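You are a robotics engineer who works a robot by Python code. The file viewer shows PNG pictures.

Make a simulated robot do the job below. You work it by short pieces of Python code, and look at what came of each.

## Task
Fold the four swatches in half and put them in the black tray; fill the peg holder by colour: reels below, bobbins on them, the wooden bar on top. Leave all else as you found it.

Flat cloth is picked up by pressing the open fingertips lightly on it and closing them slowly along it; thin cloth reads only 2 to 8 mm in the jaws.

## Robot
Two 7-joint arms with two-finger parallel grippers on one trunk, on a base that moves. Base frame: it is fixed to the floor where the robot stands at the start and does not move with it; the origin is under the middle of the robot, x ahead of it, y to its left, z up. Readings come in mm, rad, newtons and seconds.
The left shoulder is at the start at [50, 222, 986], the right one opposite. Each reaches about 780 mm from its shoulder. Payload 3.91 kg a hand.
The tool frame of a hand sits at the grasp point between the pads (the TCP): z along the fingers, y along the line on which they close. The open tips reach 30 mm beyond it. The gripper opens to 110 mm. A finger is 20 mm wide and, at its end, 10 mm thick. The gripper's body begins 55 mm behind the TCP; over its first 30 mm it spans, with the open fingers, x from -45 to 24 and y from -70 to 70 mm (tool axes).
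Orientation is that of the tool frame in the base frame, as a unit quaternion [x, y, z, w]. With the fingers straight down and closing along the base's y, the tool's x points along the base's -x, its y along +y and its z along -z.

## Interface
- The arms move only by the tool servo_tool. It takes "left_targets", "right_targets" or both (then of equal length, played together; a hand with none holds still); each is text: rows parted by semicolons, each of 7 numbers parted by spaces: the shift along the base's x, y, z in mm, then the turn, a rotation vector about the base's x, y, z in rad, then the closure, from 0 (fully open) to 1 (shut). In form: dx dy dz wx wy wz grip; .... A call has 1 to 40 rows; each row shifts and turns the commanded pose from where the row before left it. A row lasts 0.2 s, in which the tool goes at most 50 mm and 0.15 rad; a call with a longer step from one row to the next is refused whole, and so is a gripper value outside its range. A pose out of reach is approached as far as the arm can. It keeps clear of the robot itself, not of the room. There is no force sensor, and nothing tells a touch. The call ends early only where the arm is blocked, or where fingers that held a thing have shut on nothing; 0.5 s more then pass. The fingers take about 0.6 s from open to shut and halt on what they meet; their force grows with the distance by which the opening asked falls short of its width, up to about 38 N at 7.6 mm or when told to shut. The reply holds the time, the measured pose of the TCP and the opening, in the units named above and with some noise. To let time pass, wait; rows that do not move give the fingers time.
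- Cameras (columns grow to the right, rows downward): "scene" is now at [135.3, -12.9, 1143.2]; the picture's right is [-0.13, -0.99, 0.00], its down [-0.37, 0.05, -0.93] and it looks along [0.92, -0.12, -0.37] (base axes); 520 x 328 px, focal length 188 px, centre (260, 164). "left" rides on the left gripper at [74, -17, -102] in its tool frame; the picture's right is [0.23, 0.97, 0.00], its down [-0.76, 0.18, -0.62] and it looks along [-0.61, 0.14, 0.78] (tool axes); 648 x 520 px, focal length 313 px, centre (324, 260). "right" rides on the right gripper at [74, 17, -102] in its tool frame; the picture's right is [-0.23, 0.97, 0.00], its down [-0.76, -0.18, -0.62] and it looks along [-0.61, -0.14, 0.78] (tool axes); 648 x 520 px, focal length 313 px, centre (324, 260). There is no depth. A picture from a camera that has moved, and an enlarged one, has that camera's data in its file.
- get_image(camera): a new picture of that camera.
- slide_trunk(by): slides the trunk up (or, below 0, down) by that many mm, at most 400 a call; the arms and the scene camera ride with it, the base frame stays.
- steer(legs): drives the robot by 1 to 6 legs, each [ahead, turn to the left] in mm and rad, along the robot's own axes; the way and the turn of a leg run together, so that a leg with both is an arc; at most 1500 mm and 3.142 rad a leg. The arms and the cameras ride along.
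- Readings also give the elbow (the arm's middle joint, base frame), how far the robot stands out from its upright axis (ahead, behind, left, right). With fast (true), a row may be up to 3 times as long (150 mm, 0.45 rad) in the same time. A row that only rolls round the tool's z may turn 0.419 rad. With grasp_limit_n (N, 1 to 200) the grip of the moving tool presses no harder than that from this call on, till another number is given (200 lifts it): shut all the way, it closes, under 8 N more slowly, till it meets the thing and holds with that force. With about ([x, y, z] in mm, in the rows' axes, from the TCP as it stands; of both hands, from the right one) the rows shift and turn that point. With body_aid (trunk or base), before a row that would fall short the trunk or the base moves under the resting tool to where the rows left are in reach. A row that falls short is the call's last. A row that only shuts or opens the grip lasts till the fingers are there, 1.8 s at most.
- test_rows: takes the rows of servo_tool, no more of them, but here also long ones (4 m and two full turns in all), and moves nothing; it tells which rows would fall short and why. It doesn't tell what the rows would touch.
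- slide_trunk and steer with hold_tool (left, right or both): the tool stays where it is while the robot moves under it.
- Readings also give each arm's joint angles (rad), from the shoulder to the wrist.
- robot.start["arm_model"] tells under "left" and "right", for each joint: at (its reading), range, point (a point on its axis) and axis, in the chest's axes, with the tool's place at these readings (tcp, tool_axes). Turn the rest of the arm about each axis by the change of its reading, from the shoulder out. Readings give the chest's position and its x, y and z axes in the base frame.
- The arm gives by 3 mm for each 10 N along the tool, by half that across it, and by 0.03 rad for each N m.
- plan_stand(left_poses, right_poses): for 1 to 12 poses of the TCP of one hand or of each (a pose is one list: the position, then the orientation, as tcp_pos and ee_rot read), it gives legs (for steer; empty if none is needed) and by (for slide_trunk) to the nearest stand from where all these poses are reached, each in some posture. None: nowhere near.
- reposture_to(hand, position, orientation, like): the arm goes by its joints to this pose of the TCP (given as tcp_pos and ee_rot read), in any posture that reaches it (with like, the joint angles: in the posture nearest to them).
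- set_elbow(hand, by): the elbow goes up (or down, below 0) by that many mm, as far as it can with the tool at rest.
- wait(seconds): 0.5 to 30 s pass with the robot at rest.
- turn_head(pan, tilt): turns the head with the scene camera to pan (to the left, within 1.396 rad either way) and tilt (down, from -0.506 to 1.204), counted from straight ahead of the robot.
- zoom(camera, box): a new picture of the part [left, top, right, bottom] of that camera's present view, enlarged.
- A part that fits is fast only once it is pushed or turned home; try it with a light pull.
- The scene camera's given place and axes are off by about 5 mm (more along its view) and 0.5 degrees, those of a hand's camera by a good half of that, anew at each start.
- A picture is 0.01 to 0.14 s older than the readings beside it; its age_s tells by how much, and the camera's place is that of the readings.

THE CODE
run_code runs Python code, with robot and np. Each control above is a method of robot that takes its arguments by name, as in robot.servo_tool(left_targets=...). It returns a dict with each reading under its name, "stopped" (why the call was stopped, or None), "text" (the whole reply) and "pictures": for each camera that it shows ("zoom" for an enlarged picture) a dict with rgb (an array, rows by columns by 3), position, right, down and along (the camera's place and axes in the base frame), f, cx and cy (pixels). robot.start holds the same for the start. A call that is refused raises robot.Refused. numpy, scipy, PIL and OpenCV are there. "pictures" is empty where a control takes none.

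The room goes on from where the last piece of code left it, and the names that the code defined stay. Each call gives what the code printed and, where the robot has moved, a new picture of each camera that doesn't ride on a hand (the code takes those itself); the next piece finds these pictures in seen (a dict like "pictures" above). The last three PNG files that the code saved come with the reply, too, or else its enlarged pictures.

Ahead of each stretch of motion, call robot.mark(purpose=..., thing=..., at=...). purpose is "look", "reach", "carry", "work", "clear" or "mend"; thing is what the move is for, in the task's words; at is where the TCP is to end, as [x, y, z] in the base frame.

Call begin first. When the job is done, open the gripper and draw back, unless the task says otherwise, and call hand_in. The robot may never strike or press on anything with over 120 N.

Request:
begin()

```text
The code runs in /workdir/runs/start0.
time_s: 0.0
left_tcp_pos: [473.3, 172.4, 1007.6]
left_ee_rot: [0.0, 1.0, -0.001, 0.0]
left_opening: 110.0
left_joint angles: [2.251, 0.545, -1.916, 1.389, -1.016, 1.71, -2.36]
left_elbow: [260.0, 360.0, 1147.0]
right_tcp_pos: [355.2, -191.4, 1050.7]
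right_ee_rot: [0.0, 1.0, 0.0, 0.0]
right_opening: 110.0
right_joint angles: [2.658, 0.719, -2.091, 1.784, -0.773, 1.698, -2.241]
right_elbow: [168.0, -405.0, 1190.0]
trunk travel left (down, up): [-228.0, 254.0]
robot x, y, heading: [-3.4, 1.7, 0.001]
stands out: [520.0, 290.0, 430.0, 480.0]
chest position: [-0.0, -0.0, 986.0]
chest axes: [[1.0, 0.0, 0.0], [0.0, 1.0, 0.0], [0.0, 0.0, 1.0]]
head pan, tilt: [-0.134, 0.379]
at 0 s; pictures: scene
```

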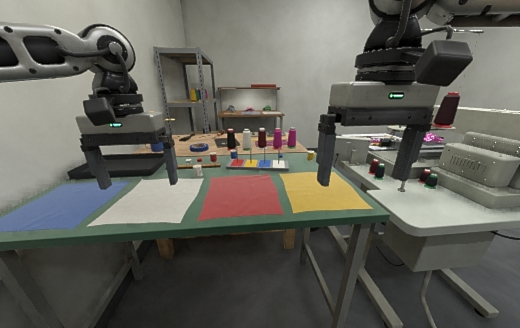

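```python
import json
from PIL import Image
print(robot.start.keys())
print(robot.start['text'])
print(json.dumps(robot.start['arm_model'], default=str))
def save(p,name,scale=1):
    im=Image.fromarray(np.asarray(p['rgb']).astype('uint8'))
    if scale!=1: im=im.resize((int(im.width*scale),int(im.height*scale)),Image.LANCZOS)
    im.save(name)
r=robot.zoom(camera='scene',box=[0,100,200,230]); z1=r['pictures']['zoom']; save(z1,'z1.png')
r=robot.zoom(camera='scene',box=[160,110,330,200]); z2=r['pictures']['zoom']; save(z2,'z2.png')
print({k:(v if k!='rgb' else v.shape) for k,v in z2.items()})
r=robot.get_image(camera='left'); l0=r['pictures']['left']; save(l0,'l0.png')
r=robot.get_image(camera='right'); r0=r['pictures']['right']; save(r0,'r0.png')
```

```text
dict_keys(['stopped', 'text', 'time_s', 'left_tcp_pos', 'left_ee_rot', 'left_opening', 'left_joint angles', 'left_elbow', 'right_tcp_pos', 'right_ee_rot', 'right_opening', 'right_joint angles', 'right_elbow', 'trunk travel left (down, up)', 'robot x, y, heading', 'stands out', 'chest position', 'chest axes', 'head pan, tilt', 'pictures', 'arm_model'])
time_s: 0.0
left_tcp_pos: [473.3, 172.4, 1007.6]
left_ee_rot: [0.0, 1.0, -0.001, 0.0]
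left_opening: 110.0
left_joint angles: [2.251, 0.545, -1.916, 1.389, -1.016, 1.71, -2.36]
left_elbow: [260.0, 360.0, 1147.0]
right_tcp_pos: [355.2, -191.4, 1050.7]
right_ee_rot: [0.0, 1.0, 0.0, 0.0]
right_opening: 110.0
right_joint angles: [2.658, 0.719, -2.091, 1.784, -0.773, 1.698, -2.241]
right_elbow: [168.0, -405.0, 1190.0]
trunk travel left (down, up): [-228.0, 254.0]
robot x, y, heading: [-3.4, 1.7, 0.001]
stands out: [520.0, 290.0, 430.0, 480.0]
chest position: [-0.0, -0.0, 986.0]
chest axes: [[1.0, 0.0, 0.0], [0.0, 1.0, 0.0], [0.0, 0.0, 1.0]]
head pan, tilt: [-0.134, 0.379]
{"left": {"at": [2.25078, 0.54454, -1.91672, 1.38858, -1.01631, 1.70955, -2.35986], "range": [[-1.15192, 2.96706], [-0.40143, 2.56563], [-2.56563, 2.56563], [0.03491, 2.51327], [-2.86234, 2.86234], [-2.00713, 2.00713], [-3.00197, 3.00197]], "point": [[50.0, 157.8, 0.0], [50.0, 222.2, 0.0], [109.4, 268.5, 48.0], [259.8, 360.3, 160.9], [335.5, 309.1, 184.2], [473.1, 172.5, 211.6], [473.2, 172.5, 156.6]], "axis": [[0.0, -1.0, 0.0], [-0.6288, 0.0, 0.7775], [-0.6651, -0.518, -0.5379], [0.455, 0.29, -0.8419], [-0.7029, 0.6975, -0.1396], [0.7044, 0.7098, -0.0001], [-0.0008, 0.001, 1.0]], "slides": [false, false, false, false, false, false, false], "tcp": [473.3, 172.4, 21.6], "tool_axes": [[-1.0, -0.0002, -0.0008], [-0.0002, 1.0, -0.001], [0.0008, -0.001, -1.0]]}, "right": {"at": [2.65831, 0.71908, -2.09143, 1.7846, -0.77336, 1.69873, -2.24065], "range": [[-1.15192, 2.96706], [-0.40143, 2.56563], [-2.56563, 2.56563], [0.03491, 2.51327], [-2.86234, 2.86234], [-2.00713, 2.00713], [-3.00197, 3.00197]], "point": [[50.0, -157.8, 0.0], [50.0, -222.2, 0.0], [81.2, -281.1, 59.5], [168.2, -405.2, 203.8], [234.7, -343.7, 229.7], [355.3, -191.4, 254.6], [355.3, -191.4, 199.6]], "axis": [[0.0, -1.0, 0.0], [0.8855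, 0.0, -0.4647], [0.3496, -0.6587, 0.6662], [-0.6159, 0.3742, 0.6932], [0.6157, 0.7776, 0.1273], [-0.784, 0.6207, 0.0005], [-0.0006, 0.0001, -1.0]], "slides": [false, false, false, false, false, false, false], "tcp": [355.2, -191.4, 64.6], "tool_axes": [[-1.0, -0.0002, 0.0006], [-0.0002, 1.0, 0.0001], [-0.0006, 0.0001, -1.0]]}}
{'position': array([ 135.3,  -12.9, 1143.2]), 'right': array([-0.1336, -0.991 ,  0.    ]), 'down': array([-0.366 ,  0.0493, -0.9293]), 'along': array([ 0.921 , -0.1241, -0.3693]), 'f': 573.6, 'cx': 305.9, 'cy': 191.5, 'age_s': 0.024, 'rgb': (328, 520, 3)}
at 0 s; pictures: z2.png, l0.png, r0.png
```

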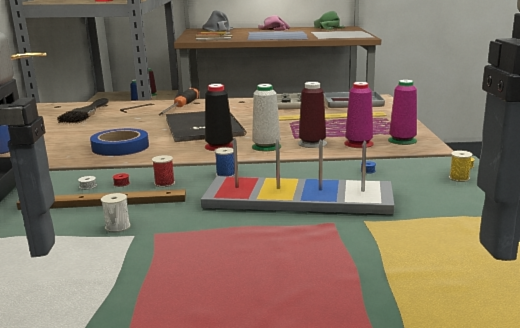

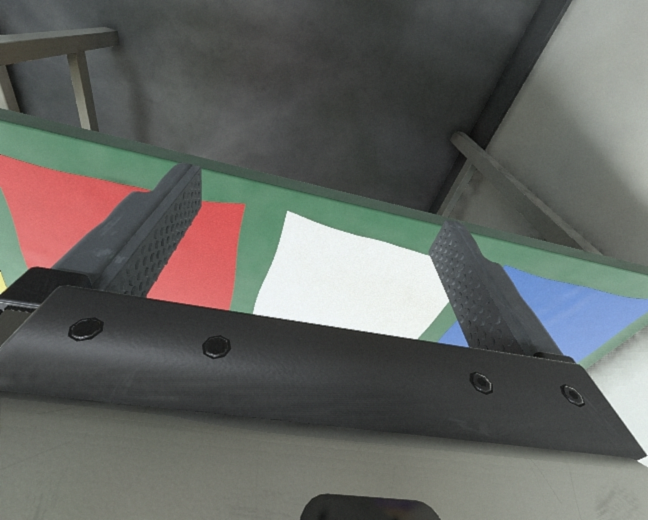

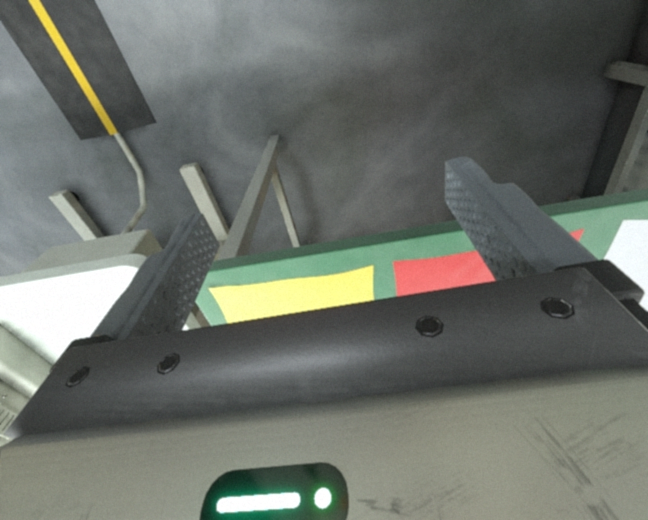

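View /workdir/runs/start0/z1.png

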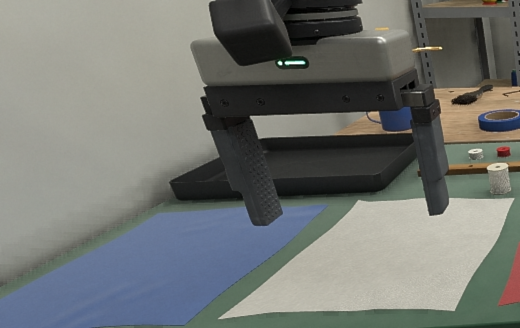

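```python
def zoom(cam,box,name=None,scale=2):
    p=robot.zoom(camera=cam,box=list(box))['pictures']['zoom']
    if name: save(p,name,scale)
    return p
za=zoom('scene',[160,138,240,188],'za.png')
zb=zoom('scene',[220,135,320,195],'zb.png')
zc=zoom('scene',[50,125,180,200],'zc.png')
```

```text
at 0 s; pictures: za.png, zb.png, zc.png
```

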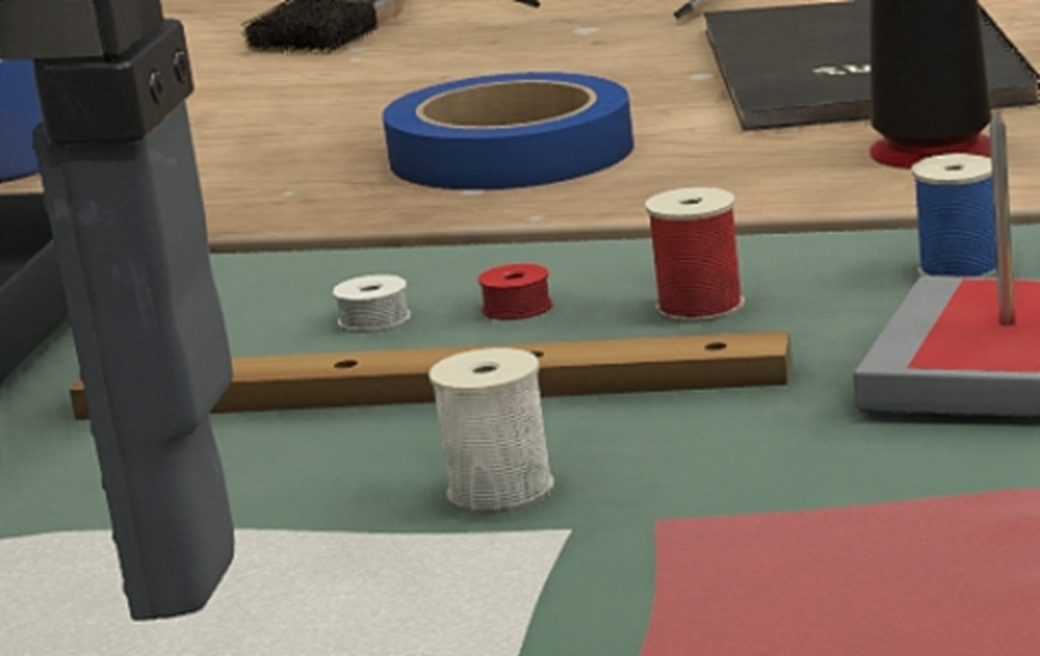

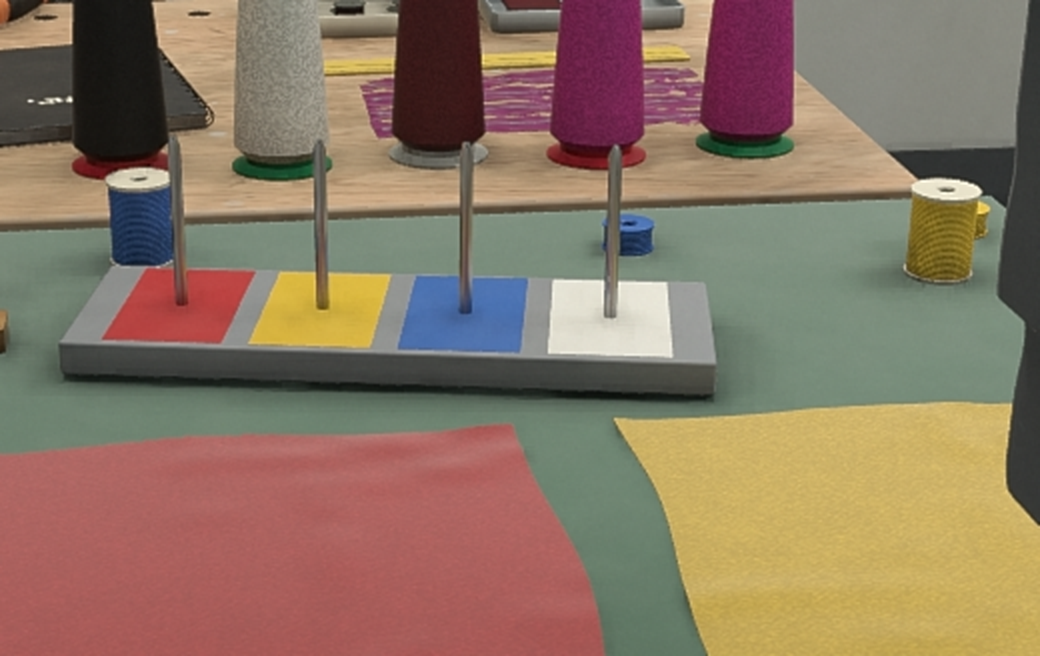

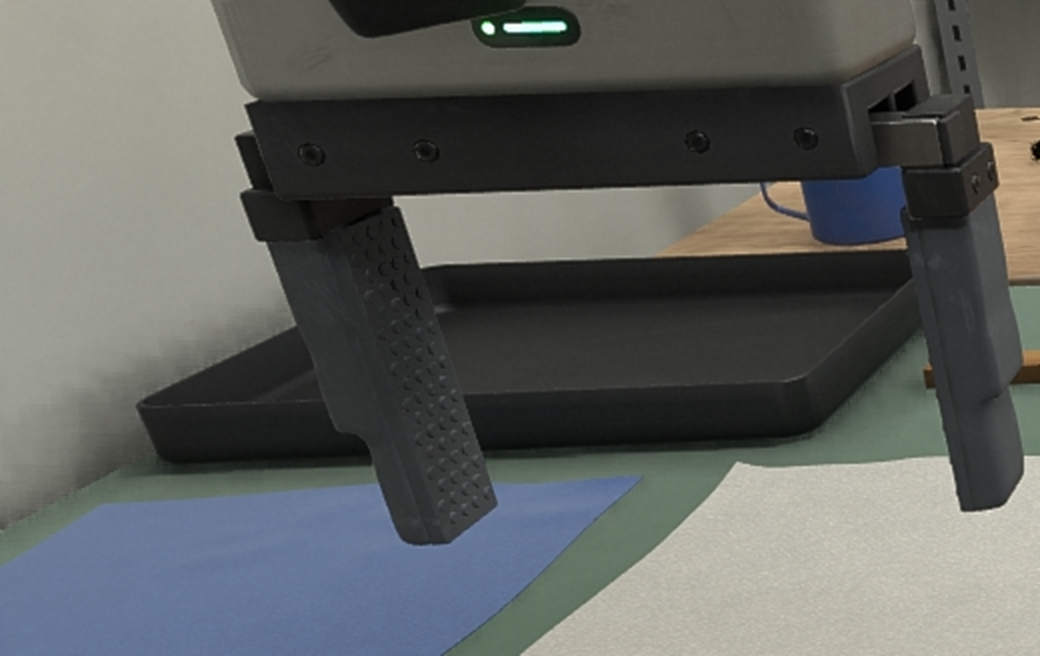

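```python
def ray(p,u,v):
    d=np.array(p['along'])+np.array(p['right'])*(u-p['cx'])/p['f']+np.array(p['down'])*(v-p['cy'])/p['f']
    return np.array(p['position'],float), d/np.linalg.norm(d)
def onz(p,u,v,z):
    o,d=ray(p,u,v); return o+d*(z-o[2])/d[2]
def proj(p,X):
    X=np.array(X,float)-p['position']; a=X@p['along']
    return np.array([p['cx']+p['f']*(X@p['right'])/a, p['cy']+p['f']*(X@p['down'])/a])
def tri(obs):
    A=np.zeros((3,3));b=np.zeros(3);R=[]
    for p,u,v in obs:
        o,d=ray(p,u,v);M=np.eye(3)-np.outer(d,d);A+=M;b+=M@o;R.append((o,M))
    X=np.linalg.solve(A,b)
    return X,[round(float(np.linalg.norm(M@(X-o))),1) for o,M in R]
np.set_printoptions(precision=1,suppress=True)
s0=robot.get_image(camera='scene')['pictures']['scene']
sa=zoom('scene',[0,160,210,250],'sa.png')
sb=zoom('scene',[170,150,400,250],'sb.png')
la=zoom('left',[130,130,454,390],'la.png')
```

```text
at 0 s; pictures: sa.png, sb.png, la.png
```

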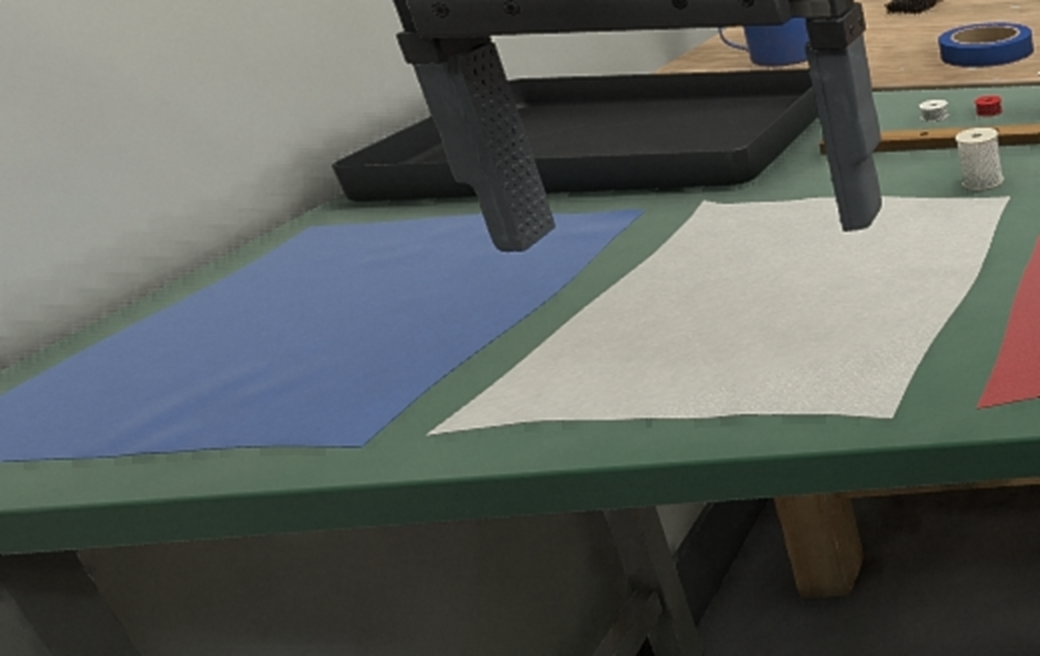

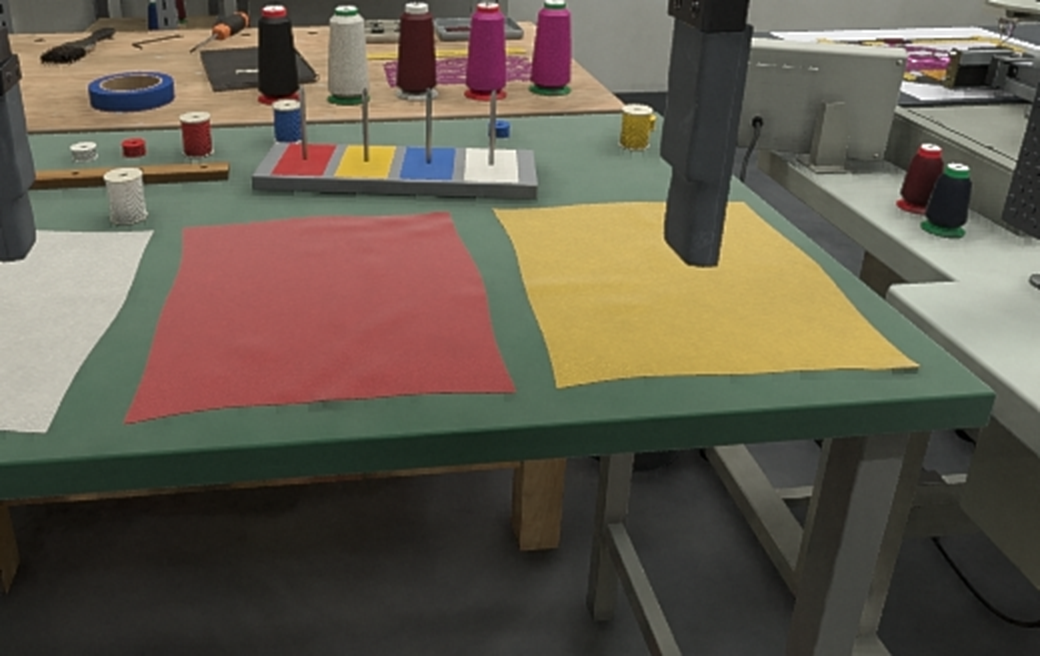

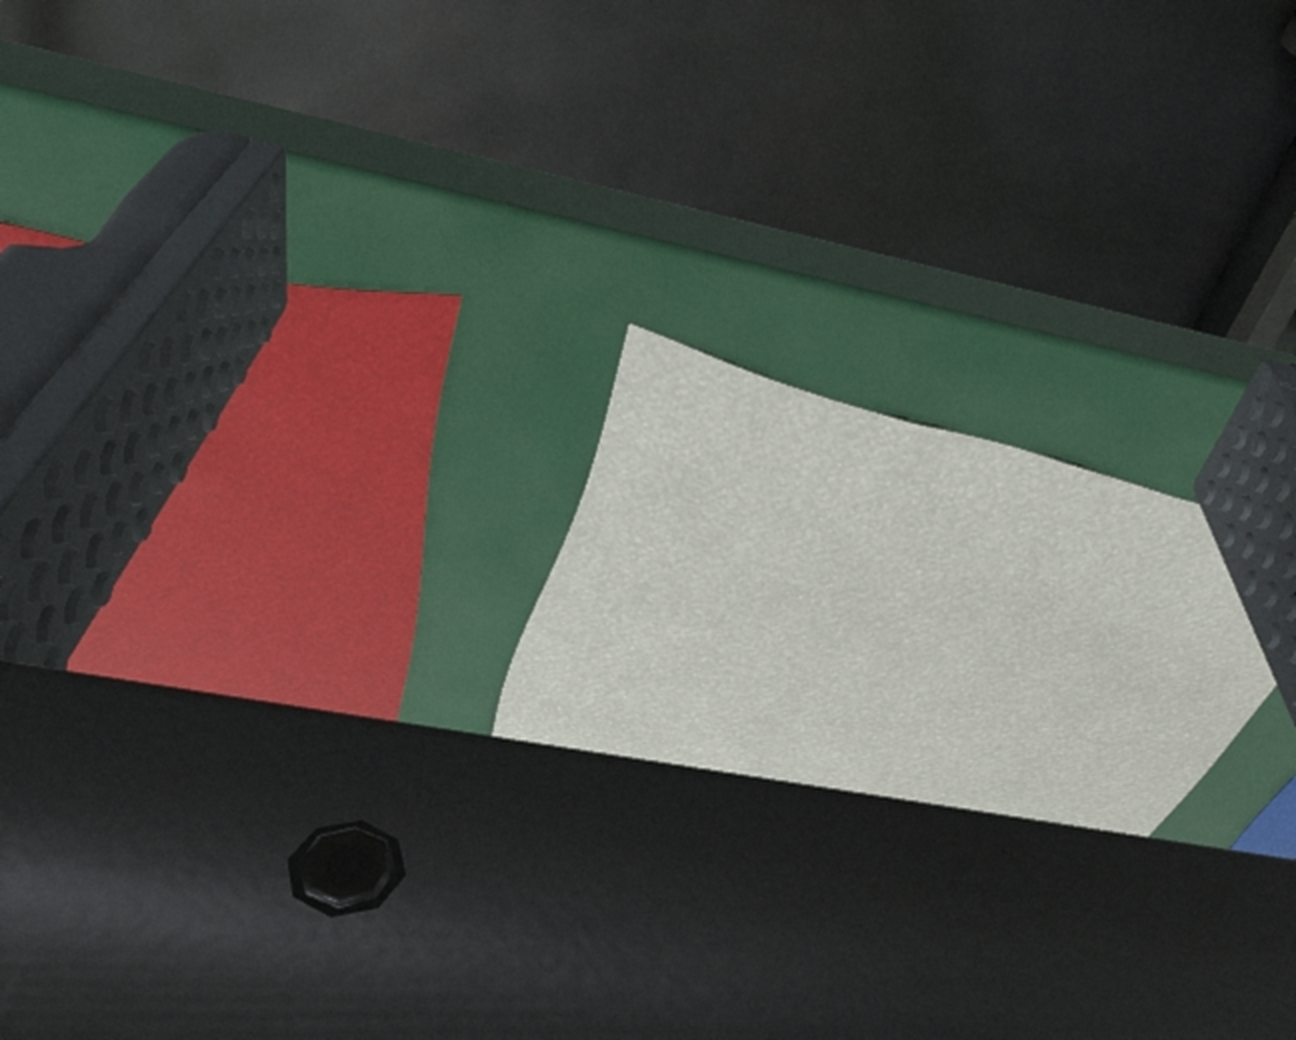

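```python
def P2(p,u,v,s=2): return (p,u/s,v/s)
print('white nr',tri([P2(sa,893,417),P2(la,629,324)]))
print('red nl',tri([P2(sb,125,422),P2(la,462,295),(r0,584,230)]))
print('red nl',tri([P2(sb,125,422),P2(la,462,295)]))
print('red nl',tri([P2(la,462,295),(r0,584,230)]))
print('red nr',tri([P2(sb,515,392),(r0,394,261)]))
print('yel nl',tri([P2(sb,557,387),(r0,374,266)]))
print('yel nr',tri([P2(sb,919,367),(r0,209,288)]))
```

```text
white nr (array([585.9, 152.9, 795.8]), [2.6, 2.6])
red nl (array([581.2, 106.6, 804.4]), [4.6, 2.6, 2.6])
red nl (array([586.7, 105.9, 797.3]), [2.7, 2.7])
red nl (array([580.8, 109.1, 805.3]), [0.8, 0.8])
red nr (array([ 574.5, -141.4,  807.5]), [1.0, 1.0])
yel nl (array([ 578.4, -170.3,  805.9]), [1.2, 1.2])
yel nr (array([ 569.5, -423.6,  802.3]), [0.8, 0.8])
at 0 s; pictures: none, as the robot has not moved
```

```python
ZT=802
def m(p,u,v,z=None,s=2): return onz(p,u/s,v/s,ZT if z is None else z)
print('blue', m(sa,311,226),m(sa,644,209),m(sa,362,446), m(sa,0,461), m(sa,0,396))
print('white', m(sa,704,201),m(sa,1009,197),m(sa,893,417),m(sa,426,435))
print('red', m(sb,184,228),m(sb,450,212),m(sb,515,392),m(sb,125,422))
print('yellow', m(sb,494,210),m(sb,745,202),m(sb,919,367),m(sb,557,387))
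print('table', m(sb,994,394),m(sb,0,463),m(sa,0,515),m(sb,660,114),m(sb,0,134), m(sa,0,370),m(sa,330,203))
print('tray bottom', m(zc,165,463),m(zc,812,434))
for h in (25,30,35,40): print(h,'tray top', m(zc,138,405,ZT+h),m(zc,805,379,ZT+h),m(zc,435,266,ZT+h))
print('reel white',m(za,501,490),'red',m(za,700,305),'blue',m(za,958,268),'yellow',m(zb,938,272))
print('bob white',m(za,373,322),'red',m(za,517,309),'blue',m(zb,629,249))
print('bar',m(za,77,418),m(za,787,384))
print('holder',m(zb,62,377),m(zb,714,396))
for h in (14,16,18,20): print(h,[m(zb,u,v,ZT+h) for u,v in [(181,303),(322,307),(465,311),(611,316)]], m(zb,61,344,ZT+h),m(zb,715,362,ZT+h))
```

```text
blue [876.4 657.  802. ] [873.2 414.  802. ] [593.7 422.3 802. ] [606.2 600.2 802. ] [667.7 660.7 802. ]
white [882.3 372.3 802. ] [856.4 124.  802. ] [580.3 148.3 802. ] [598.6 394.7 802. ]
red [858.8  96.3 802. ] [ 860.6 -152.1  802. ] [ 580.5 -143.9  802. ] [583.4 102.7 802. ]
yellow [ 859.4 -194.9  802. ] [ 844.9 -443.5  802. ] [ 570.6 -423.6  802. ] [ 582.  -172.5  802. ]
table [ 536.9 -451.4  802. ] [555.4 168.  802. ] [563.2 557.9 802. ] [1119.3 -473.4  802. ] [1152.   343.2  802. ] [695.9 688.4 802. ] [919.4 675.  802. ]
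tray bottom [921.  661.6 802. ] [913.7 348.1 802. ]
25 tray top [940.1 679.3 827. ] [930.4 352.9 827. ] [1161.7  667.4  827. ]
30 tray top [927.4 668.4 832. ] [917.9 347.1 832. ] [1145.4  656.6  832. ]
35 tray top [914.7 657.5 837. ] [905.3 341.3 837. ] [1129.2  645.9  837. ]
40 tray top [901.9 646.5 842. ] [892.7 335.6 842. ] [1113.   635.1  842. ]
reel white [889.9 150.2 802. ] red [1055.8  101.4  802. ] blue [1085.2    0.5  802. ] yellow [1012.7 -396.3  802. ]
bob white [1053.8  224.9  802. ] red [1060.9  172.   802. ] blue [1067.1 -250.2  802. ]
bar [971.  307.7 802. ] [969.2  62.6 802. ]
holder [936.9  36.3 802. ] [ 878.6 -242.4  802. ]
14 [array([984. , -17.5, 816. ]), array([970.2, -81.7, 816. ]), array([ 956.4, -146.2,  816. ]), array([ 941.4, -211.1,  816. ])] [941.   35.9 816. ] [ 882.9 -243.3  816. ]
16 [array([978.8, -17.4, 818. ]), array([965.1, -81.3, 818. ]), array([ 951.4, -145.4,  818. ]), array([ 936.5, -209.9,  818. ])] [936.1  35.6 818. ] [ 878.4 -241.9  818. ]
18 [array([973.6, -17.4, 820. ]), array([960. , -80.9, 820. ]), array([ 946.4, -144.6,  820. ]), array([ 931.5, -208.7,  820. ])] [931.2  35.3 820. ] [ 873.8 -240.5  820. ]
20 [array([968.4, -17.4, 822. ]), array([954.9, -80.4, 822. ]), array([ 941.4, -143.8,  822. ]), array([ 926.6, -207.5,  822. ])] [926.2  35.  822. ] [ 869.2 -239.1  822. ]
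at 0 s; pictures: none, as the robot has not moved
```

```python
Qd=[0,1,0,0]
for nm,lp,rp in [('tray',[[1030,605,850,0.7071,0.7071,0,0]],[[1030,405,850,-0.7071,0.7071,0,0]]),
                 ('bluereel',None,[[1085,0,830]+Qd]),
                 ('red',[[720,80,830,0.7071,0.7071,0,0]],[[720,-130,830,-0.7071,0.7071,0,0]])]:
    kw={}
    if lp: kw['left_poses']=lp
    if rp: kw['right_poses']=rp
    try:
        print(nm,robot.plan_stand(**kw)['text'])
    except Exception as e: print(nm,e)
robot.mark(purpose='look',thing='room for the base at the table',at=[473,172,1008])
r=robot.turn_head(pan=0.35,tilt=1.0)
print(r['text'])
s1=robot.get_image(camera='scene')['pictures']['scene']; save(s1,'s1.png',2)
```

```text
tray legs: None
by: None
bluereel legs: [[0.0, 0.321], [474.3, 0.0], [0.0, 0.202]]
by: -100.0
red legs: [[225.0, 0.0]]
by: 0.0
time_s: 1.4
left_tcp_pos: [473.3, 172.4, 1007.6]
left_ee_rot: [0.0, 1.0, -0.001, 0.0]
left_opening: 110.0
left_joint angles: [2.251, 0.545, -1.916, 1.389, -1.016, 1.71, -2.36]
left_elbow: [260.0, 360.0, 1147.0]
right_tcp_pos: [355.2, -191.4, 1050.7]
right_ee_rot: [0.0, 1.0, 0.0, 0.0]
right_opening: 110.0
right_joint angles: [2.658, 0.719, -2.091, 1.784, -0.773, 1.698, -2.241]
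right_elbow: [168.0, -405.0, 1190.0]
trunk travel left (down, up): [-228.0, 254.0]
robot x, y, heading: [-3.4, 1.7, 0.001]
stands out: [520.0, 290.0, 430.0, 480.0]
chest position: [-0.0, -0.0, 986.1]
chest axes: [[1.0, 0.0, 0.0], [0.0, 1.0, 0.0], [0.0, 0.0, 1.0]]
head pan, tilt: [0.351, 1.002]
at 1 s; pictures: scene, s1.png
```

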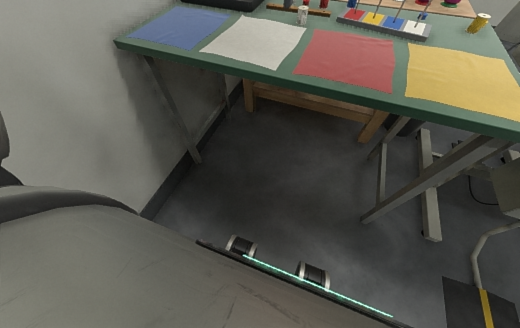

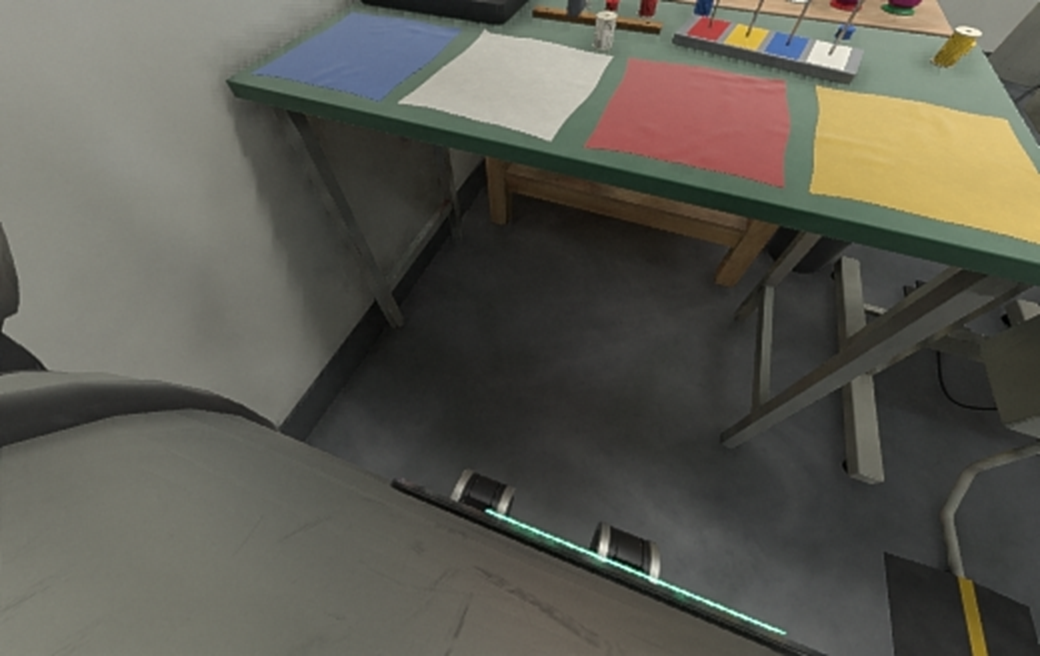

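```python
print(s1['position'],s1['along'])
print('skirting',m(s1,306,440,0),m(s1,385,327,0),m(s1,484,190,0))
print('legs',m(s1,397,326,0),m(s1,728,446,0),m(s1,456,230,0),m(s1,738,320,0))
print('table corner',m(s1,227,80),m(s1,1040,260),m(s1,350,8))
print('wheels',m(s1,485,485,50),m(s1,628,545,50))
for h in (100,200,300): print('base edge',m(s1,393,482,h),m(s1,820,654,h))
print('blue',m(s1,254,74),m(s1,378,99),m(s1,461,30),m(s1,376,13))
print('white',m(s1,400,102),m(s1,552,139),m(s1,612,57),m(s1,486,30))
print('red',m(s1,586,147),m(s1,783,185),m(s1,786,81),m(s1,630,59))
print('yellow',m(s1,810,192),m(s1,817,87),m(s1,1005,119))
def ps(lp=None,rp=None):
    kw={}
    if lp: kw['left_poses']=lp
    if rp: kw['right_poses']=rp
    return robot.plan_stand(**kw)['text'].replace('\n',' ')
QL=[0.7071,0.7071,0,0]; QR=[-0.7071,0.7071,0,0]
from scipy.spatial.transform import Rotation as Rot
print(Rot.from_quat(QL).as_matrix(),Rot.from_quat(QR).as_matrix())
for x in (900,950,1000,1050,1100,1150):
    print(x,'L tray',ps(lp=[[x,500,830]+Qd]),'|R', ps(rp=[[x,-200,830]+Qd]), '|both',ps([[x,600,850]+QL],[[x,400,850]+QR]))
```

```text
[ 107.1   24.5 1089.3] [ 0.5  0.2 -0.8]
skirting [187.8 713.7   0. ] [605.9 703.3   0. ] [1400.8  670.     0. ]
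legs [623.7 666.4   0. ] [ 589.1 -435.1    0. ] [1123.9  678.1    0. ] [1054.8 -440.9    0. ]
table corner [557.6 681.2 802. ] [ 541.5 -386.6  802. ] [878.5 669.2 802. ]
wheels [246.4 172.1  50. ] [ 239.9 -203.    50. ]
base edge [167.9 382.1 100. ] [ 177.4 -592.5  100. ]
base edge [161.7 346.  200. ] [ 170.3 -530.1  200. ]
base edge [155.6 309.8 300. ] [ 163.2 -467.8  300. ]
blue [588.3 655.1 802. ] [588.6 426.2 802. ] [857.8 415.  802. ] [874.1 606.3 802. ]
white [592.2 390.9 802. ] [577.7 150.6 802. ] [845.  128.2 802. ] [873.7 371.5 802. ]
red [575.4 103.1 802. ] [ 580.4 -139.6  802. ] [ 856.7 -147.1  802. ] [848.1  98.1 802. ]
yellow [ 577.4 -169.5  802. ] [ 852.8 -191.8  802. ] [ 844.9 -436.3  802. ]
[[ 0.  1.  0.]
 [ 1.  0.  0.]
 [ 0.  0. -1.]] [[ 0. -1.  0.]
 [-1.  0.  0.]
 [-0.  0. -1.]]
900 L tray legs: [[0.0, 0.166], [456.2, 0.0], [0.0, -0.166]] by: -100.0 |R legs: [[375.0, 0.0]] by: 0.0 |both legs: [[0.0, 0.695], [585.8, 0.0], [0.0, -0.433]] by: -100.0
950 L tray legs: [[0.0, 0.464], [503.1, 0.0], [0.0, -0.464]] by: -100.0 |R legs: [[375.0, 0.0], [0.0, 0.262]] by: 0.0 |both legs: [[0.0, 0.695], [585.8, 0.0], [0.0, -0.695]] by: -100.0
1000 L tray legs: [[0.0, 0.464], [503.1, 0.0], [0.0, -0.726]] by: -100.0 |R legs: [[450.0, 0.0], [0.0, 0.262]] by: -100.0 |both legs: None by: None
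1050 L tray legs: [[0.0, 0.588], [540.8, 0.0], [0.0, -1.112]] by: -100.0 |R legs: [[450.0, 0.0], [0.0, 0.524]] by: -100.0 |both legs: None by: None
1100 L tray legs: [[0.0, 0.588], [540.8, 0.0], [0.0, -1.112]] by: -100.0 |R legs: [[450.0, 0.0], [0.0, 0.524]] by: -100.0 |both legs: None by: None
1150 L tray legs: [[0.0, 0.695], [585.8, 0.0], [0.0, -2.265]] by: -100.0 |R legs: None by: None |both legs: None by: None
at 1 s; pictures: scene
```

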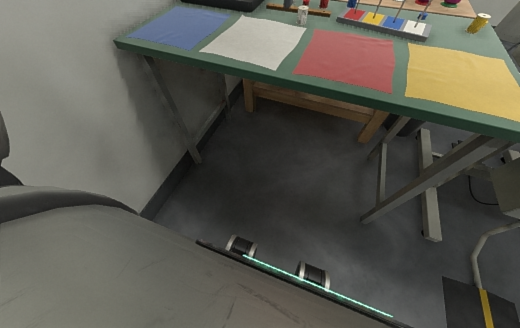

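```python
for p in ([-1100,0,900],[-1400,0,900],[0,-1300,900],[0,1000,1000],[0,1300,1000],[1150,100,1000],[1150,100,1200]):
    print(p, ps(rp=[p+Qd]))
AM=robot.start['arm_model']
def fk(h,q,full=False):
    a=AM[h]; R=np.eye(3); t=np.zeros(3); pts=[]; axs=[]
    for i in range(7):
        p=np.array(a['point'][i]); ax=np.array(a['axis'][i]); ax=ax/np.linalg.norm(ax)
        pts.append(R@p+t); axs.append(R@ax)
        Ri=Rot.from_rotvec(ax*(q[i]-a['at'][i])).as_matrix()
        t=R@(p-Ri@p)+t; R=R@Ri
    P=R@np.array(a['tcp'])+t; T=R@np.array(a['tool_axes']).T
    return (P,T,np.array(pts),np.array(axs)) if full else (P,T)
for h in ('left','right'):
    P,T,pts,axs=fk(h,np.zeros(7),True); print(h,P,'\n',T,'\n',pts,'\n',axs)
print(robot.test_rows(left_targets='100 0 -100 0 0 -1.57 0')['text'])
```

```text
[-1100, 0, 900] legs: None by: None
[-1400, 0, 900] legs: None by: None
[0, -1300, 900] legs: [[0.0, -1.571], [525.0, 0.0], [0.0, 1.571]] by: 100.0
[0, 1000, 1000] legs: None by: None
[0, 1300, 1000] legs: None by: None
[1150, 100, 1000] legs: [[0.0, 0.197], [382.4, 0.0], [0.0, 1.374]] by: 200.0
[1150, 100, 1200] legs: None by: None
left [  50.   222.2 -775.6] 
 [[-1.  0.  0.]
 [ 0.  1.  0.]
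 [-0.  0. -1.]] 
 [[  50.   157.8    0. ]
 [  50.   222.2    0. ]
 [  50.   222.2  -89.3]
 [  70.   222.2 -297.6]
 [  50.   222.2 -389.8]
 [  50.   222.3 -585.6]
 [  50.   222.2 -640.6]] 
 [[ 0. -1.  0.]
 [ 1.  0.  0.]
 [-0.  0.  1.]
 [ 0. -1.  0.]
 [-0.  0.  1.]
 [-0. -1.  0.]
 [-0. -0.  1.]]
right [  50.1 -222.3 -775.6] 
 [[-1.  0.  0.]
 [ 0.  1. -0.]
 [-0. -0. -1.]] 
 [[  50.  -157.8    0. ]
 [  50.  -222.2    0. ]
 [  50.  -222.3  -89.3]
 [  70.1 -222.3 -297.6]
 [  50.1 -222.3 -389.7]
 [  50.2 -222.3 -585.6]
 [  50.1 -222.3 -640.6]] 
 [[ 0. -1.  0.]
 [-1.  0. -0.]
 [ 0. -0. -1.]
 [-0. -1.  0.]
 [-0. -0. -1.]
 [-0. -1.  0.]
 [ 0. -0. -1.]]
left hand would fall short: row 1 (row 1: joint 6, 7 at its end (1 is at the shoulder); short by 82.0 mm and 0.908 rad; another posture of the arm reaches the last pose; with body_aid the robot looks for a place from which the rows are in reach)
at 1 s; pictures: scene
```

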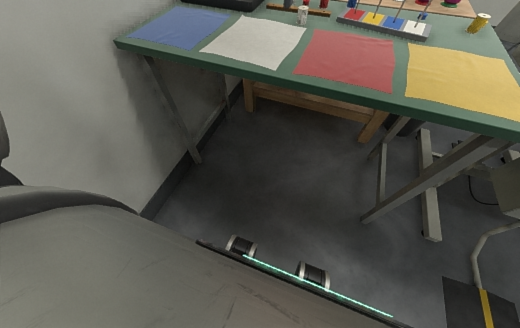

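```python
robot.mark(purpose='look',thing='yellow swatch and the room beside it',at=[355,-191,1051])
r=robot.turn_head(pan=-0.45,tilt=0.6)
s2=robot.get_image(camera='scene')['pictures']['scene']; save(s2,'s2.png',2)
print(s2['position'])
```

```text
[ 122.3  -39.8 1122.5]
at 3 s; pictures: scene, s2.png
```

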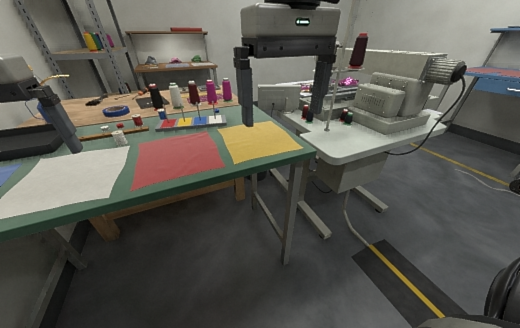

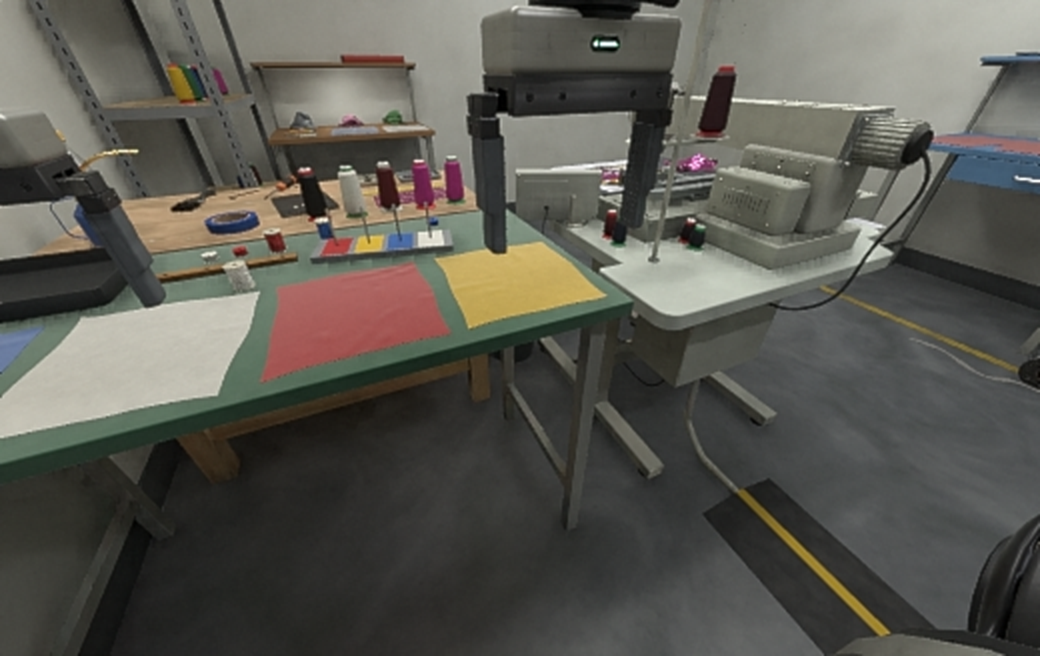

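```python
for h in (760,790,820): print(h,'rod',m(s2,653,260,h),'corner',m(s2,675,318,h),m(s2,600,268,h))
print(tri([P2(s2,653,260),(s0,402,190)]), tri([P2(s2,727,68),(s0,453,92)]))
print('yellow',m(s2,435,259),m(s2,541,242),m(s2,607,296),m(s2,468,328))
print('red',m(s2,276,285),m(s2,415,264),m(s2,451,335),m(s2,261,381))
print('table',m(s2,633,305),m(s2,0,466))
from scipy.optimize import least_squares
def Rtool(phi,tilt=0,taz=0):
    # phi: azimuth of tool x (camera side) for a vertical hand; then tilt the fingers by tilt toward azimuth taz (deg)
    p=np.radians(phi); x=np.array([np.cos(p),np.sin(p),0]); z=np.array([0,0,-1.]); y=np.cross(z,x)
    R=np.column_stack([x,y,z]); a=np.radians(taz)
    ax=np.array([np.sin(a),-np.cos(a),0])
    return Rot.from_rotvec(ax*np.radians(tilt)).as_matrix()@R
print(Rtool(-90,30,0))
def tochest(P,R,base):
    bx,by,th,cz=base; Rz=Rot.from_euler('z',th,degrees=True).as_matrix()
    return Rz.T@(np.array(P,float)-[bx,by,cz]),Rz.T@R,Rz
def ik(h,P,R,base,q0,w=0.02,elb=None):
    Pc,Rc,Rz=tochest(P,R,base); rg=np.array(AM[h]['range'])
    q0=np.clip(q0,rg[:,0]+0.031,rg[:,1]-0.031)
    def f(q):
        p,T,pts,_=fk(h,q,True)
        e=[(p-Pc)/10,Rot.from_matrix(T@Rc.T).as_rotvec()*30,w*(q-q0)]
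        return np.concatenate(e)
    s=least_squares(f,q0,bounds=(rg[:,0]+0.03,rg[:,1]-0.03))
    p,T,pts,_=fk(h,s.x,True)
    return s.x,np.linalg.norm(p-Pc)+100*np.linalg.norm(Rot.from_matrix(T@Rc.T).as_rotvec()),Rz@pts[3]+[base[0],base[1],base[3]]
qL=np.array([2.0,0.5,-1.8,1.0,-1.0,1.5,-0.8]); qR=np.array([2.0,0.5,-1.8,1.0,-1.0,1.5,1.8])
def show(nm,h,tip,R,base):
    P=np.array(tip)-30*R[:,2]
    q,e,el=ik(h,P,R,base,qL if h=='left' else qR)
    print(nm,h,'err %.1f'%e,np.round(q,2).tolist(),'elbow',el)
V=Rtool(-90)
for base in [(330,-100,-15,986),(330,0,-25,986)]:
    show('yel','left',[715,-205,802],V,base);show('yel','right',[715,-410,802],V,base)
for base in [(410,280,12,986),(410,280,0,986),(410,280,-20,986)]:
    print(base)
    for nm,yc in (('red',-25),('white',260),('blue',535)):
        show(nm,'left',[725,yc+100,802],V,base);show(nm,'right',[725,yc-100,802],V,base)
    for nm,tip in (('far',[1090,0,930]),('near',[970,0,815])):
        show(nm,'left',np.array(tip)+[0,605,0],Rtool(-90,35,0),base);show(nm,'right',np.array(tip)+[0,405,0],Rtool(-90,35,15),base)
```

```text
760 rod [ 719.3 -672.9  760. ] corner [ 508.9 -533.6  760. ] [ 737.4 -535.8  760. ]
790 rod [ 669.9 -620.6  790. ] corner [ 476.9 -492.7  790. ] [ 686.5 -494.7  790. ]
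820 rod [ 620.5 -568.2  820. ] corner [ 444.9 -451.9  820. ] [ 635.6 -453.7  820. ]
(array([ 764.3, -721.7,  734.2]), [1.8, 1.8]) (array([ 888.7, -959.9, 1131.8]), [1.5, 1.5])
yellow [ 850.7 -195.5  802. ] [ 838.1 -438.6  802. ] [ 568.3 -422.5  802. ] [ 579.5 -173.   802. ]
red [863.7  96.  802. ] [ 844.2 -152.6  802. ] [ 573.  -144.3  802. ] [580.3 100.4 802. ]
table [ 524.6 -443.1  802. ] [550.7 322.2 802. ]
[[ 0.  -0.9  0.5]
 [-1.  -0.   0. ]
 [ 0.  -0.5 -0.9]]
yel left err 0.0 [2.01, 0.2, -1.96, 1.7, -1.16, 1.25, 0.04] elbow [ 707.9   71.6 1104.5]
yel right err 0.0 [1.99, 0.75, -2.02, 1.76, -1.29, 1.38, 2.22] elbow [ 477.6 -566.1 1072.6]
yel left err 0.0 [1.98, 0.1, -1.98, 1.49, -1.11, 1.27, 0.1] elbow [ 724.4   73.4 1097.6]
yel right err 0.0 [1.91, 0.61, -2.0, 1.4, -1.25, 1.4, 1.84] elbow [ 435.  -466.1 1063.8]
(410, 280, 12, 986)
red left err 66.3 [1.73, -0.37, -1.57, 1.41, -1.42, 1.42, 0.0] elbow [ 699.9  439.3 1028.4]
red right err 0.0 [1.85, 2.01, -1.62, 2.21, -1.54, 1.8, 1.99] elbow [ 460.8 -220.4  955.5]
white left err 0.0 [2.02, 0.29, -1.87, 2.01, -1.24, 1.25, -0.18] elbow [ 657.8  627.8 1106.3]
white right err 4.7 [2.61, 0.7, -2.54, 2.42, -1.11, 0.97, 2.97] elbow [ 674.3  -77.  1180.5]
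blue left err 0.0 [2.01, 1.15, -1.97, 2.05, -1.41, 1.5, -0.92] elbow [ 483.8  792.7 1038.5]
blue right err 0.0 [2.43, -0.27, -2.26, 1.66, -0.51, 0.88, 2.97] elbow [ 675.9  206.3 1191.1]
far left err 0.0 [1.88, 0.23, -1.9, 0.57, -1.27, 1.08, -1.46] elbow [ 678.3  615.3 1068.7]
far right err 0.0 [1.96, -0.05, -2.02, 0.68, -1.35, 1.11, 2.52] elbow [ 769.3  164.  1090.4]
near left err 0.0 [1.86, 0.75, -1.96, 1.57, -1.76, 0.89, -0.84] elbow [ 592.6  738.4 1044.3]
near right err 20.8 [2.26, -0.14, -2.54, 1.4, -1.08, 0.62, 2.97] elbow [ 726.1  174.4 1159. ]
(410, 280, 0, 986)
red left err 10.3 [1.71, -0.37, -1.57, 1.28, -1.44, 1.54, 0.08] elbow [ 727.6  375.6 1022.3]
red right err 0.0 [1.95, 1.63, -1.8, 2.11, -1.52, 1.71, 2.06] elbow [ 463.5 -240.5  982.4]
white left err 0.0 [2.05, 0.53, -1.92, 2.19, -1.28, 1.27, -0.02] elbow [ 699.7  636.  1102.8]
white right err 0.0 [2.28, 0.59, -2.17, 2.26, -1.19, 1.11, 2.97] elbow [ 662.6  -94.2 1143.7]
blue left err 0.0 [1.98, 1.54, -1.85, 2.21, -1.48, 1.67, -0.89] elbow [489.3 799.  992.6]
blue right err 2.5 [2.28, -0.37, -2.07, 1.47, -0.69, 1.04, 2.97] elbow [ 672.   182.2 1155.1]
far left err 0.0 [2.0, 0.68, -1.95, 1.03, -1.44, 1.07, -1.22] elbow [ 685.1  673.9 1079.9]
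far right err 23.6 [1.81, -0.37, -1.57, 0.34, -1.7, 1.16, 2.32] elbow [ 722.7  184.5 1048.7]
near left err 0.0 [1.9, 1.11, -1.96, 1.79, -1.87, 0.98, -0.77] elbow [ 602.9  760.8 1027.1]
near right err 0.0 [1.61, -0.07, -1.6, 1.24, -2.07, 1.27, 2.97] elbow [755.2  99.1 998.1]
(410, 280, -20, 986)
red left err 0.0 [2.04, -0.06, -1.94, 1.57, -1.07, 1.22, 0.23] elbow [ 771.3  345.  1113. ]
red right err 0.0 [2.01, 0.98, -2.01, 1.83, -1.36, 1.44, 2.0] elbow [ 456.7 -226.2 1054.6]
white left err 2.0 [1.51, 1.01, -1.34, 2.48, -1.44, 1.71, 0.25] elbow [779.4 639.7 980.7]
white right err 0.0 [2.06, 0.24, -1.93, 1.95, -1.19, 1.21, 2.77] elbow [ 608.8  -86.2 1118. ]
blue left err 0.0 [1.84, 2.19, -1.56, 2.38, -1.51, 1.84, -1.03] elbow [477.5 761.8 944.6]
blue right err 61.2 [1.83, -0.37, -1.63, 1.44, -1.29, 1.35, 2.97] elbow [ 669.8   83.8 1054.6]
far left err 0.0 [2.14, 1.32, -1.87, 1.43, -1.73, 1.29, -1.11] elbow [ 706.7  709.9 1031.5]
far right err 118.5 [1.81, -0.37, -1.57, 0.8, -1.71, 0.98, 2.46] elbow [ 671.    83.4 1049.7]
near left err 0.0 [1.9, 1.76, -1.82, 2.05, -1.97, 1.18, -0.87] elbow [602.5 761.3 969.4]
near right err 44.0 [1.58, -0.37, -1.57, 1.08, -2.05, 1.11, 2.77] elbow [678.1  80.8 989.3]
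at 3 s; pictures: none, as the robot has not moved
```

```python
def Rt(phi,fwd=0,side=0,yaw=0):
    # vertical hand with camera at azimuth phi; fingers lean to +y by side (about x), then to +x by fwd (about y); then yaw about z
    R=Rtool(phi)
    return Rot.from_euler('z',yaw,degrees=True).as_matrix()@Rot.from_euler('y',-fwd,degrees=True).as_matrix()@Rot.from_euler('x',side,degrees=True).as_matrix()@R
print(Rt(90,30,15)[:,2])
def swivel_scan(h,tip,R,base):
    P=np.array(tip)-30*R[:,2]; out=[]
    for q3 in (-1.6,-1.9,-2.2,-2.5):
        q0=np.array([2.0,0.5,q3,1.0,-1.0,1.5,-0.8])
        Pc,Rc,Rz=tochest(P,R,base); rg=np.array(AM[h]['range'])
        def f(q):
            p,T=fk(h,q); return np.concatenate([(p-Pc)/10,Rot.from_matrix(T@Rc.T).as_rotvec()*30,[0.3*(q[2]-q3)]])
        s=least_squares(f,q0,bounds=(rg[:,0]+0.03,rg[:,1]-0.03))
        p,T,pts,_=fk(h,s.x,True); e=np.linalg.norm(p-Pc)
        el=Rz@pts[3]+[base[0],base[1],base[3]]
        out.append('e%.0f q2 %.2f q4 %.2f q7 %.1f el(%d,%d,%d)'%(e,s.x[1],s.x[3],s.x[6],*el))
    return ' | '.join(out)
for base in [(300,-20,-24,1050)]:
    print('yel L',swivel_scan('left',[713,-208,802],Rt(-90,0,-15),base))
    print('yel R',swivel_scan('right',[710,-405,802],Rt(90,0,0),base))
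for base in [(415,240,15,1050),(415,270,12,1050)]:
    print(base)
    print('far L',swivel_scan('left',[1085,600,930],Rt(-90,40,5),base))
    print('far R',swivel_scan('right',[1085,405,930],Rt(90,40,22),base))
    print('near L',swivel_scan('left',[965,600,815],Rt(-90,20,5),base))
    print('near R',swivel_scan('right',[965,405,815],Rt(90,20,22),base))
    print('blue L',swivel_scan('left',[730,622,802],Rt(-90,0,5),base))
    print('blue R',swivel_scan('right',[730,440,802],Rt(90,0,22),base))
    print('white L',swivel_scan('left',[725,358,802],Rt(-90,0,0),base))
    print('white R',swivel_scan('right',[725,160,802],Rt(90,0,15),base))
    print('red L',swivel_scan('left',[720,75,802],Rt(-90,0,-20),base))
    print('red R',swivel_scan('right',[720,-120,802],Rt(90,0,0),base))
```

```text
[ 0.5  0.3 -0.8]
yel L e0 q2 0.40 q4 1.68 q7 0.1 el(732,136,1029) | e0 q2 0.36 q4 1.68 q7 0.1 el(729,126,1092) | e0 q2 0.24 q4 1.68 q7 0.1 el(709,101,1153) | e0 q2 0.04 q4 1.68 q7 -0.2 el(667,58,1207)
yel R e0 q2 0.58 q4 1.34 q7 -1.2 el(432,-482,1038) | e0 q2 0.55 q4 1.34 q7 -1.2 el(436,-477,1080) | e0 q2 0.48 q4 1.34 q7 -1.3 el(445,-461,1122) | e0 q2 0.35 q4 1.34 q7 -1.4 el(458,-431,1160)
(415, 240, 15, 1050)
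far L e0 q2 0.35 q4 0.83 q7 -1.3 el(659,622,1077) | e0 q2 0.33 q4 0.83 q7 -1.2 el(657,617,1105) | e0 q2 0.28 q4 0.83 q7 -1.3 el(658,604,1130) | e0 q2 0.20 q4 0.83 q7 -1.4 el(660,583,1152)
far R e0 q2 0.22 q4 1.11 q7 -0.4 el(816,68,1075) | e0 q2 0.20 q4 1.11 q7 -0.4 el(809,74,1117) | e0 q2 0.12 q4 1.11 q7 -0.3 el(794,91,1154) | e0 q2 -0.00 q4 1.11 q7 -0.4 el(773,119,1185)
near L e0 q2 0.58 q4 1.25 q7 -1.1 el(618,676,1038) | e0 q2 0.56 q4 1.25 q7 -1.1 el(621,671,1077) | e0 q2 0.48 q4 1.25 q7 -1.1 el(627,655,1115) | e0 q2 0.36 q4 1.25 q7 -1.2 el(636,627,1150)
near R e0 q2 0.31 q4 1.41 q7 -0.2 el(818,45,1026) | e0 q2 0.27 q4 1.41 q7 -0.1 el(817,54,1080) | e0 q2 0.17 q4 1.41 q7 -0.1 el(805,78,1131) | e0 q2 0.01 q4 1.41 q7 -0.3 el(779,118,1174)
blue L e0 q2 1.10 q4 1.99 q7 -0.9 el(485,754,1040) | e0 q2 1.08 q4 1.99 q7 -0.9 el(489,753,1073) | e0 q2 1.02 q4 1.99 q7 -0.9 el(495,745,1109) | e0 q2 0.90 q4 1.99 q7 -0.9 el(506,727,1154)
blue R e0 q2 0.18 q4 1.85 q7 0.4 el(813,81,1013) | e0 q2 0.12 q4 1.85 q7 0.5 el(808,96,1100) | e0 q2 -0.04 q4 1.85 q7 0.4 el(768,134,1185) | e0 q2 -0.37 q4 1.85 q7 -0.8 el(676,202,1243)
white L e0 q2 0.41 q4 2.05 q7 -0.2 el(650,636,1029) | e0 q2 0.36 q4 2.05 q7 -0.2 el(652,623,1109) | e0 q2 0.20 q4 2.05 q7 -0.3 el(644,577,1191) | e0 q2 -0.10 q4 2.05 q7 -0.6 el(617,480,1260)
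white R e7 q2 1.16 q4 2.48 q7 0.0 el(721,-181,1032) | e7 q2 1.14 q4 2.48 q7 0.0 el(725,-177,1064) | e7 q2 1.07 q4 2.48 q7 0.0 el(729,-168,1101) | e7 q2 0.94 q4 2.48 q7 0.1 el(730,-147,1151)
red L e0 q2 -0.29 q4 1.54 q7 -0.0 el(699,438,1009) | e0 q2 -0.36 q4 1.54 q7 -0.0 el(691,416,1116) | e0 q2 -0.37 q4 1.54 q7 -0.1 el(690,413,1122) | e0 q2 -0.37 q4 1.54 q7 -0.1 el(690,413,1122)
red R e0 q2 2.08 q4 2.38 q7 -1.0 el(468,-254,1067) | e0 q2 2.12 q4 2.38 q7 -1.0 el(463,-249,998) | e0 q2 2.26 q4 2.38 q7 -1.1 el(473,-222,913) | e0 q2 2.26 q4 2.38 q7 -1.1 el(473,-222,913)
(415, 270, 12, 1050)
far L e0 q2 0.43 q4 0.98 q7 -1.1 el(666,659,1078) | e0 q2 0.41 q4 0.98 q7 -1.1 el(664,653,1110) | e0 q2 0.35 q4 0.98 q7 -1.1 el(664,638,1141) | e0 q2 0.25 q4 0.98 q7 -1.2 el(666,613,1168)
far R e0 q2 0.24 q4 1.13 q7 -0.5 el(807,74,1075) | e0 q2 0.21 q4 1.13 q7 -0.4 el(799,80,1118) | e0 q2 0.13 q4 1.13 q7 -0.4 el(786,98,1157) | e0 q2 0.00 q4 1.13 q7 -0.5 el(766,128,1188)
near L e0 q2 0.63 q4 1.36 q7 -1.0 el(630,706,1038) | e0 q2 0.60 q4 1.36 q7 -1.0 el(634,700,1079) | e0 q2 0.53 q4 1.36 q7 -1.0 el(639,684,1120) | e0 q2 0.40 q4 1.36 q7 -1.0 el(647,653,1159)
near R e0 q2 0.32 q4 1.44 q7 -0.2 el(807,48,1026) | e0 q2 0.29 q4 1.44 q7 -0.2 el(806,57,1080) | e0 q2 0.19 q4 1.44 q7 -0.2 el(795,82,1132) | e0 q2 0.02 q4 1.44 q7 -0.3 el(772,124,1177)
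blue L e0 q2 1.13 q4 2.08 q7 -0.8 el(505,782,1040) | e0 q2 1.11 q4 2.08 q7 -0.8 el(508,780,1072) | e0 q2 1.05 q4 2.08 q7 -0.8 el(514,773,1108) | e0 q2 0.92 q4 2.08 q7 -0.8 el(524,755,1154)
blue R e0 q2 0.22 q4 1.91 q7 0.4 el(805,79,1012) | e0 q2 0.16 q4 1.91 q7 0.4 el(802,94,1100) | e0 q2 -0.01 q4 1.91 q7 0.4 el(764,135,1187) | e0 q2 -0.35 q4 1.91 q7 -1.0 el(673,212,1249)
white L e0 q2 0.37 q4 2.05 q7 -0.1 el(677,642,1028) | e0 q2 0.31 q4 2.05 q7 -0.1 el(678,628,1112) | e0 q2 0.15 q4 2.05 q7 -0.2 el(664,579,1197) | e0 q2 -0.18 q4 2.05 q7 -0.6 el(622,474,1265)
white R e4 q2 1.23 q4 2.48 q7 -0.1 el(682,-179,1034) | e4 q2 1.21 q4 2.48 q7 -0.1 el(686,-177,1061) | e4 q2 1.16 q4 2.48 q7 -0.1 el(690,-170,1093) | e4 q2 1.04 q4 2.48 q7 -0.1 el(694,-154,1137)
red L e0 q2 -0.34 q4 1.46 q7 0.0 el(707,438,1010) | e0 q2 -0.37 q4 1.46 q7 0.0 el(706,430,1077) | e0 q2 -0.37 q4 1.46 q7 0.0 el(706,430,1078) | e0 q2 -0.37 q4 1.46 q7 0.0 el(706,430,1078)
red R e0 q2 2.03 q4 2.28 q7 -1.1 el(456,-230,1063) | e0 q2 2.07 q4 2.28 q7 -1.1 el(452,-225,1002) | e0 q2 2.22 q4 2.28 q7 -1.2 el(464,-198,913) | e0 q2 2.22 q4 2.28 q7 -1.2 el(464,-198,913)
at 3 s; pictures: none, as the robot has not moved
```

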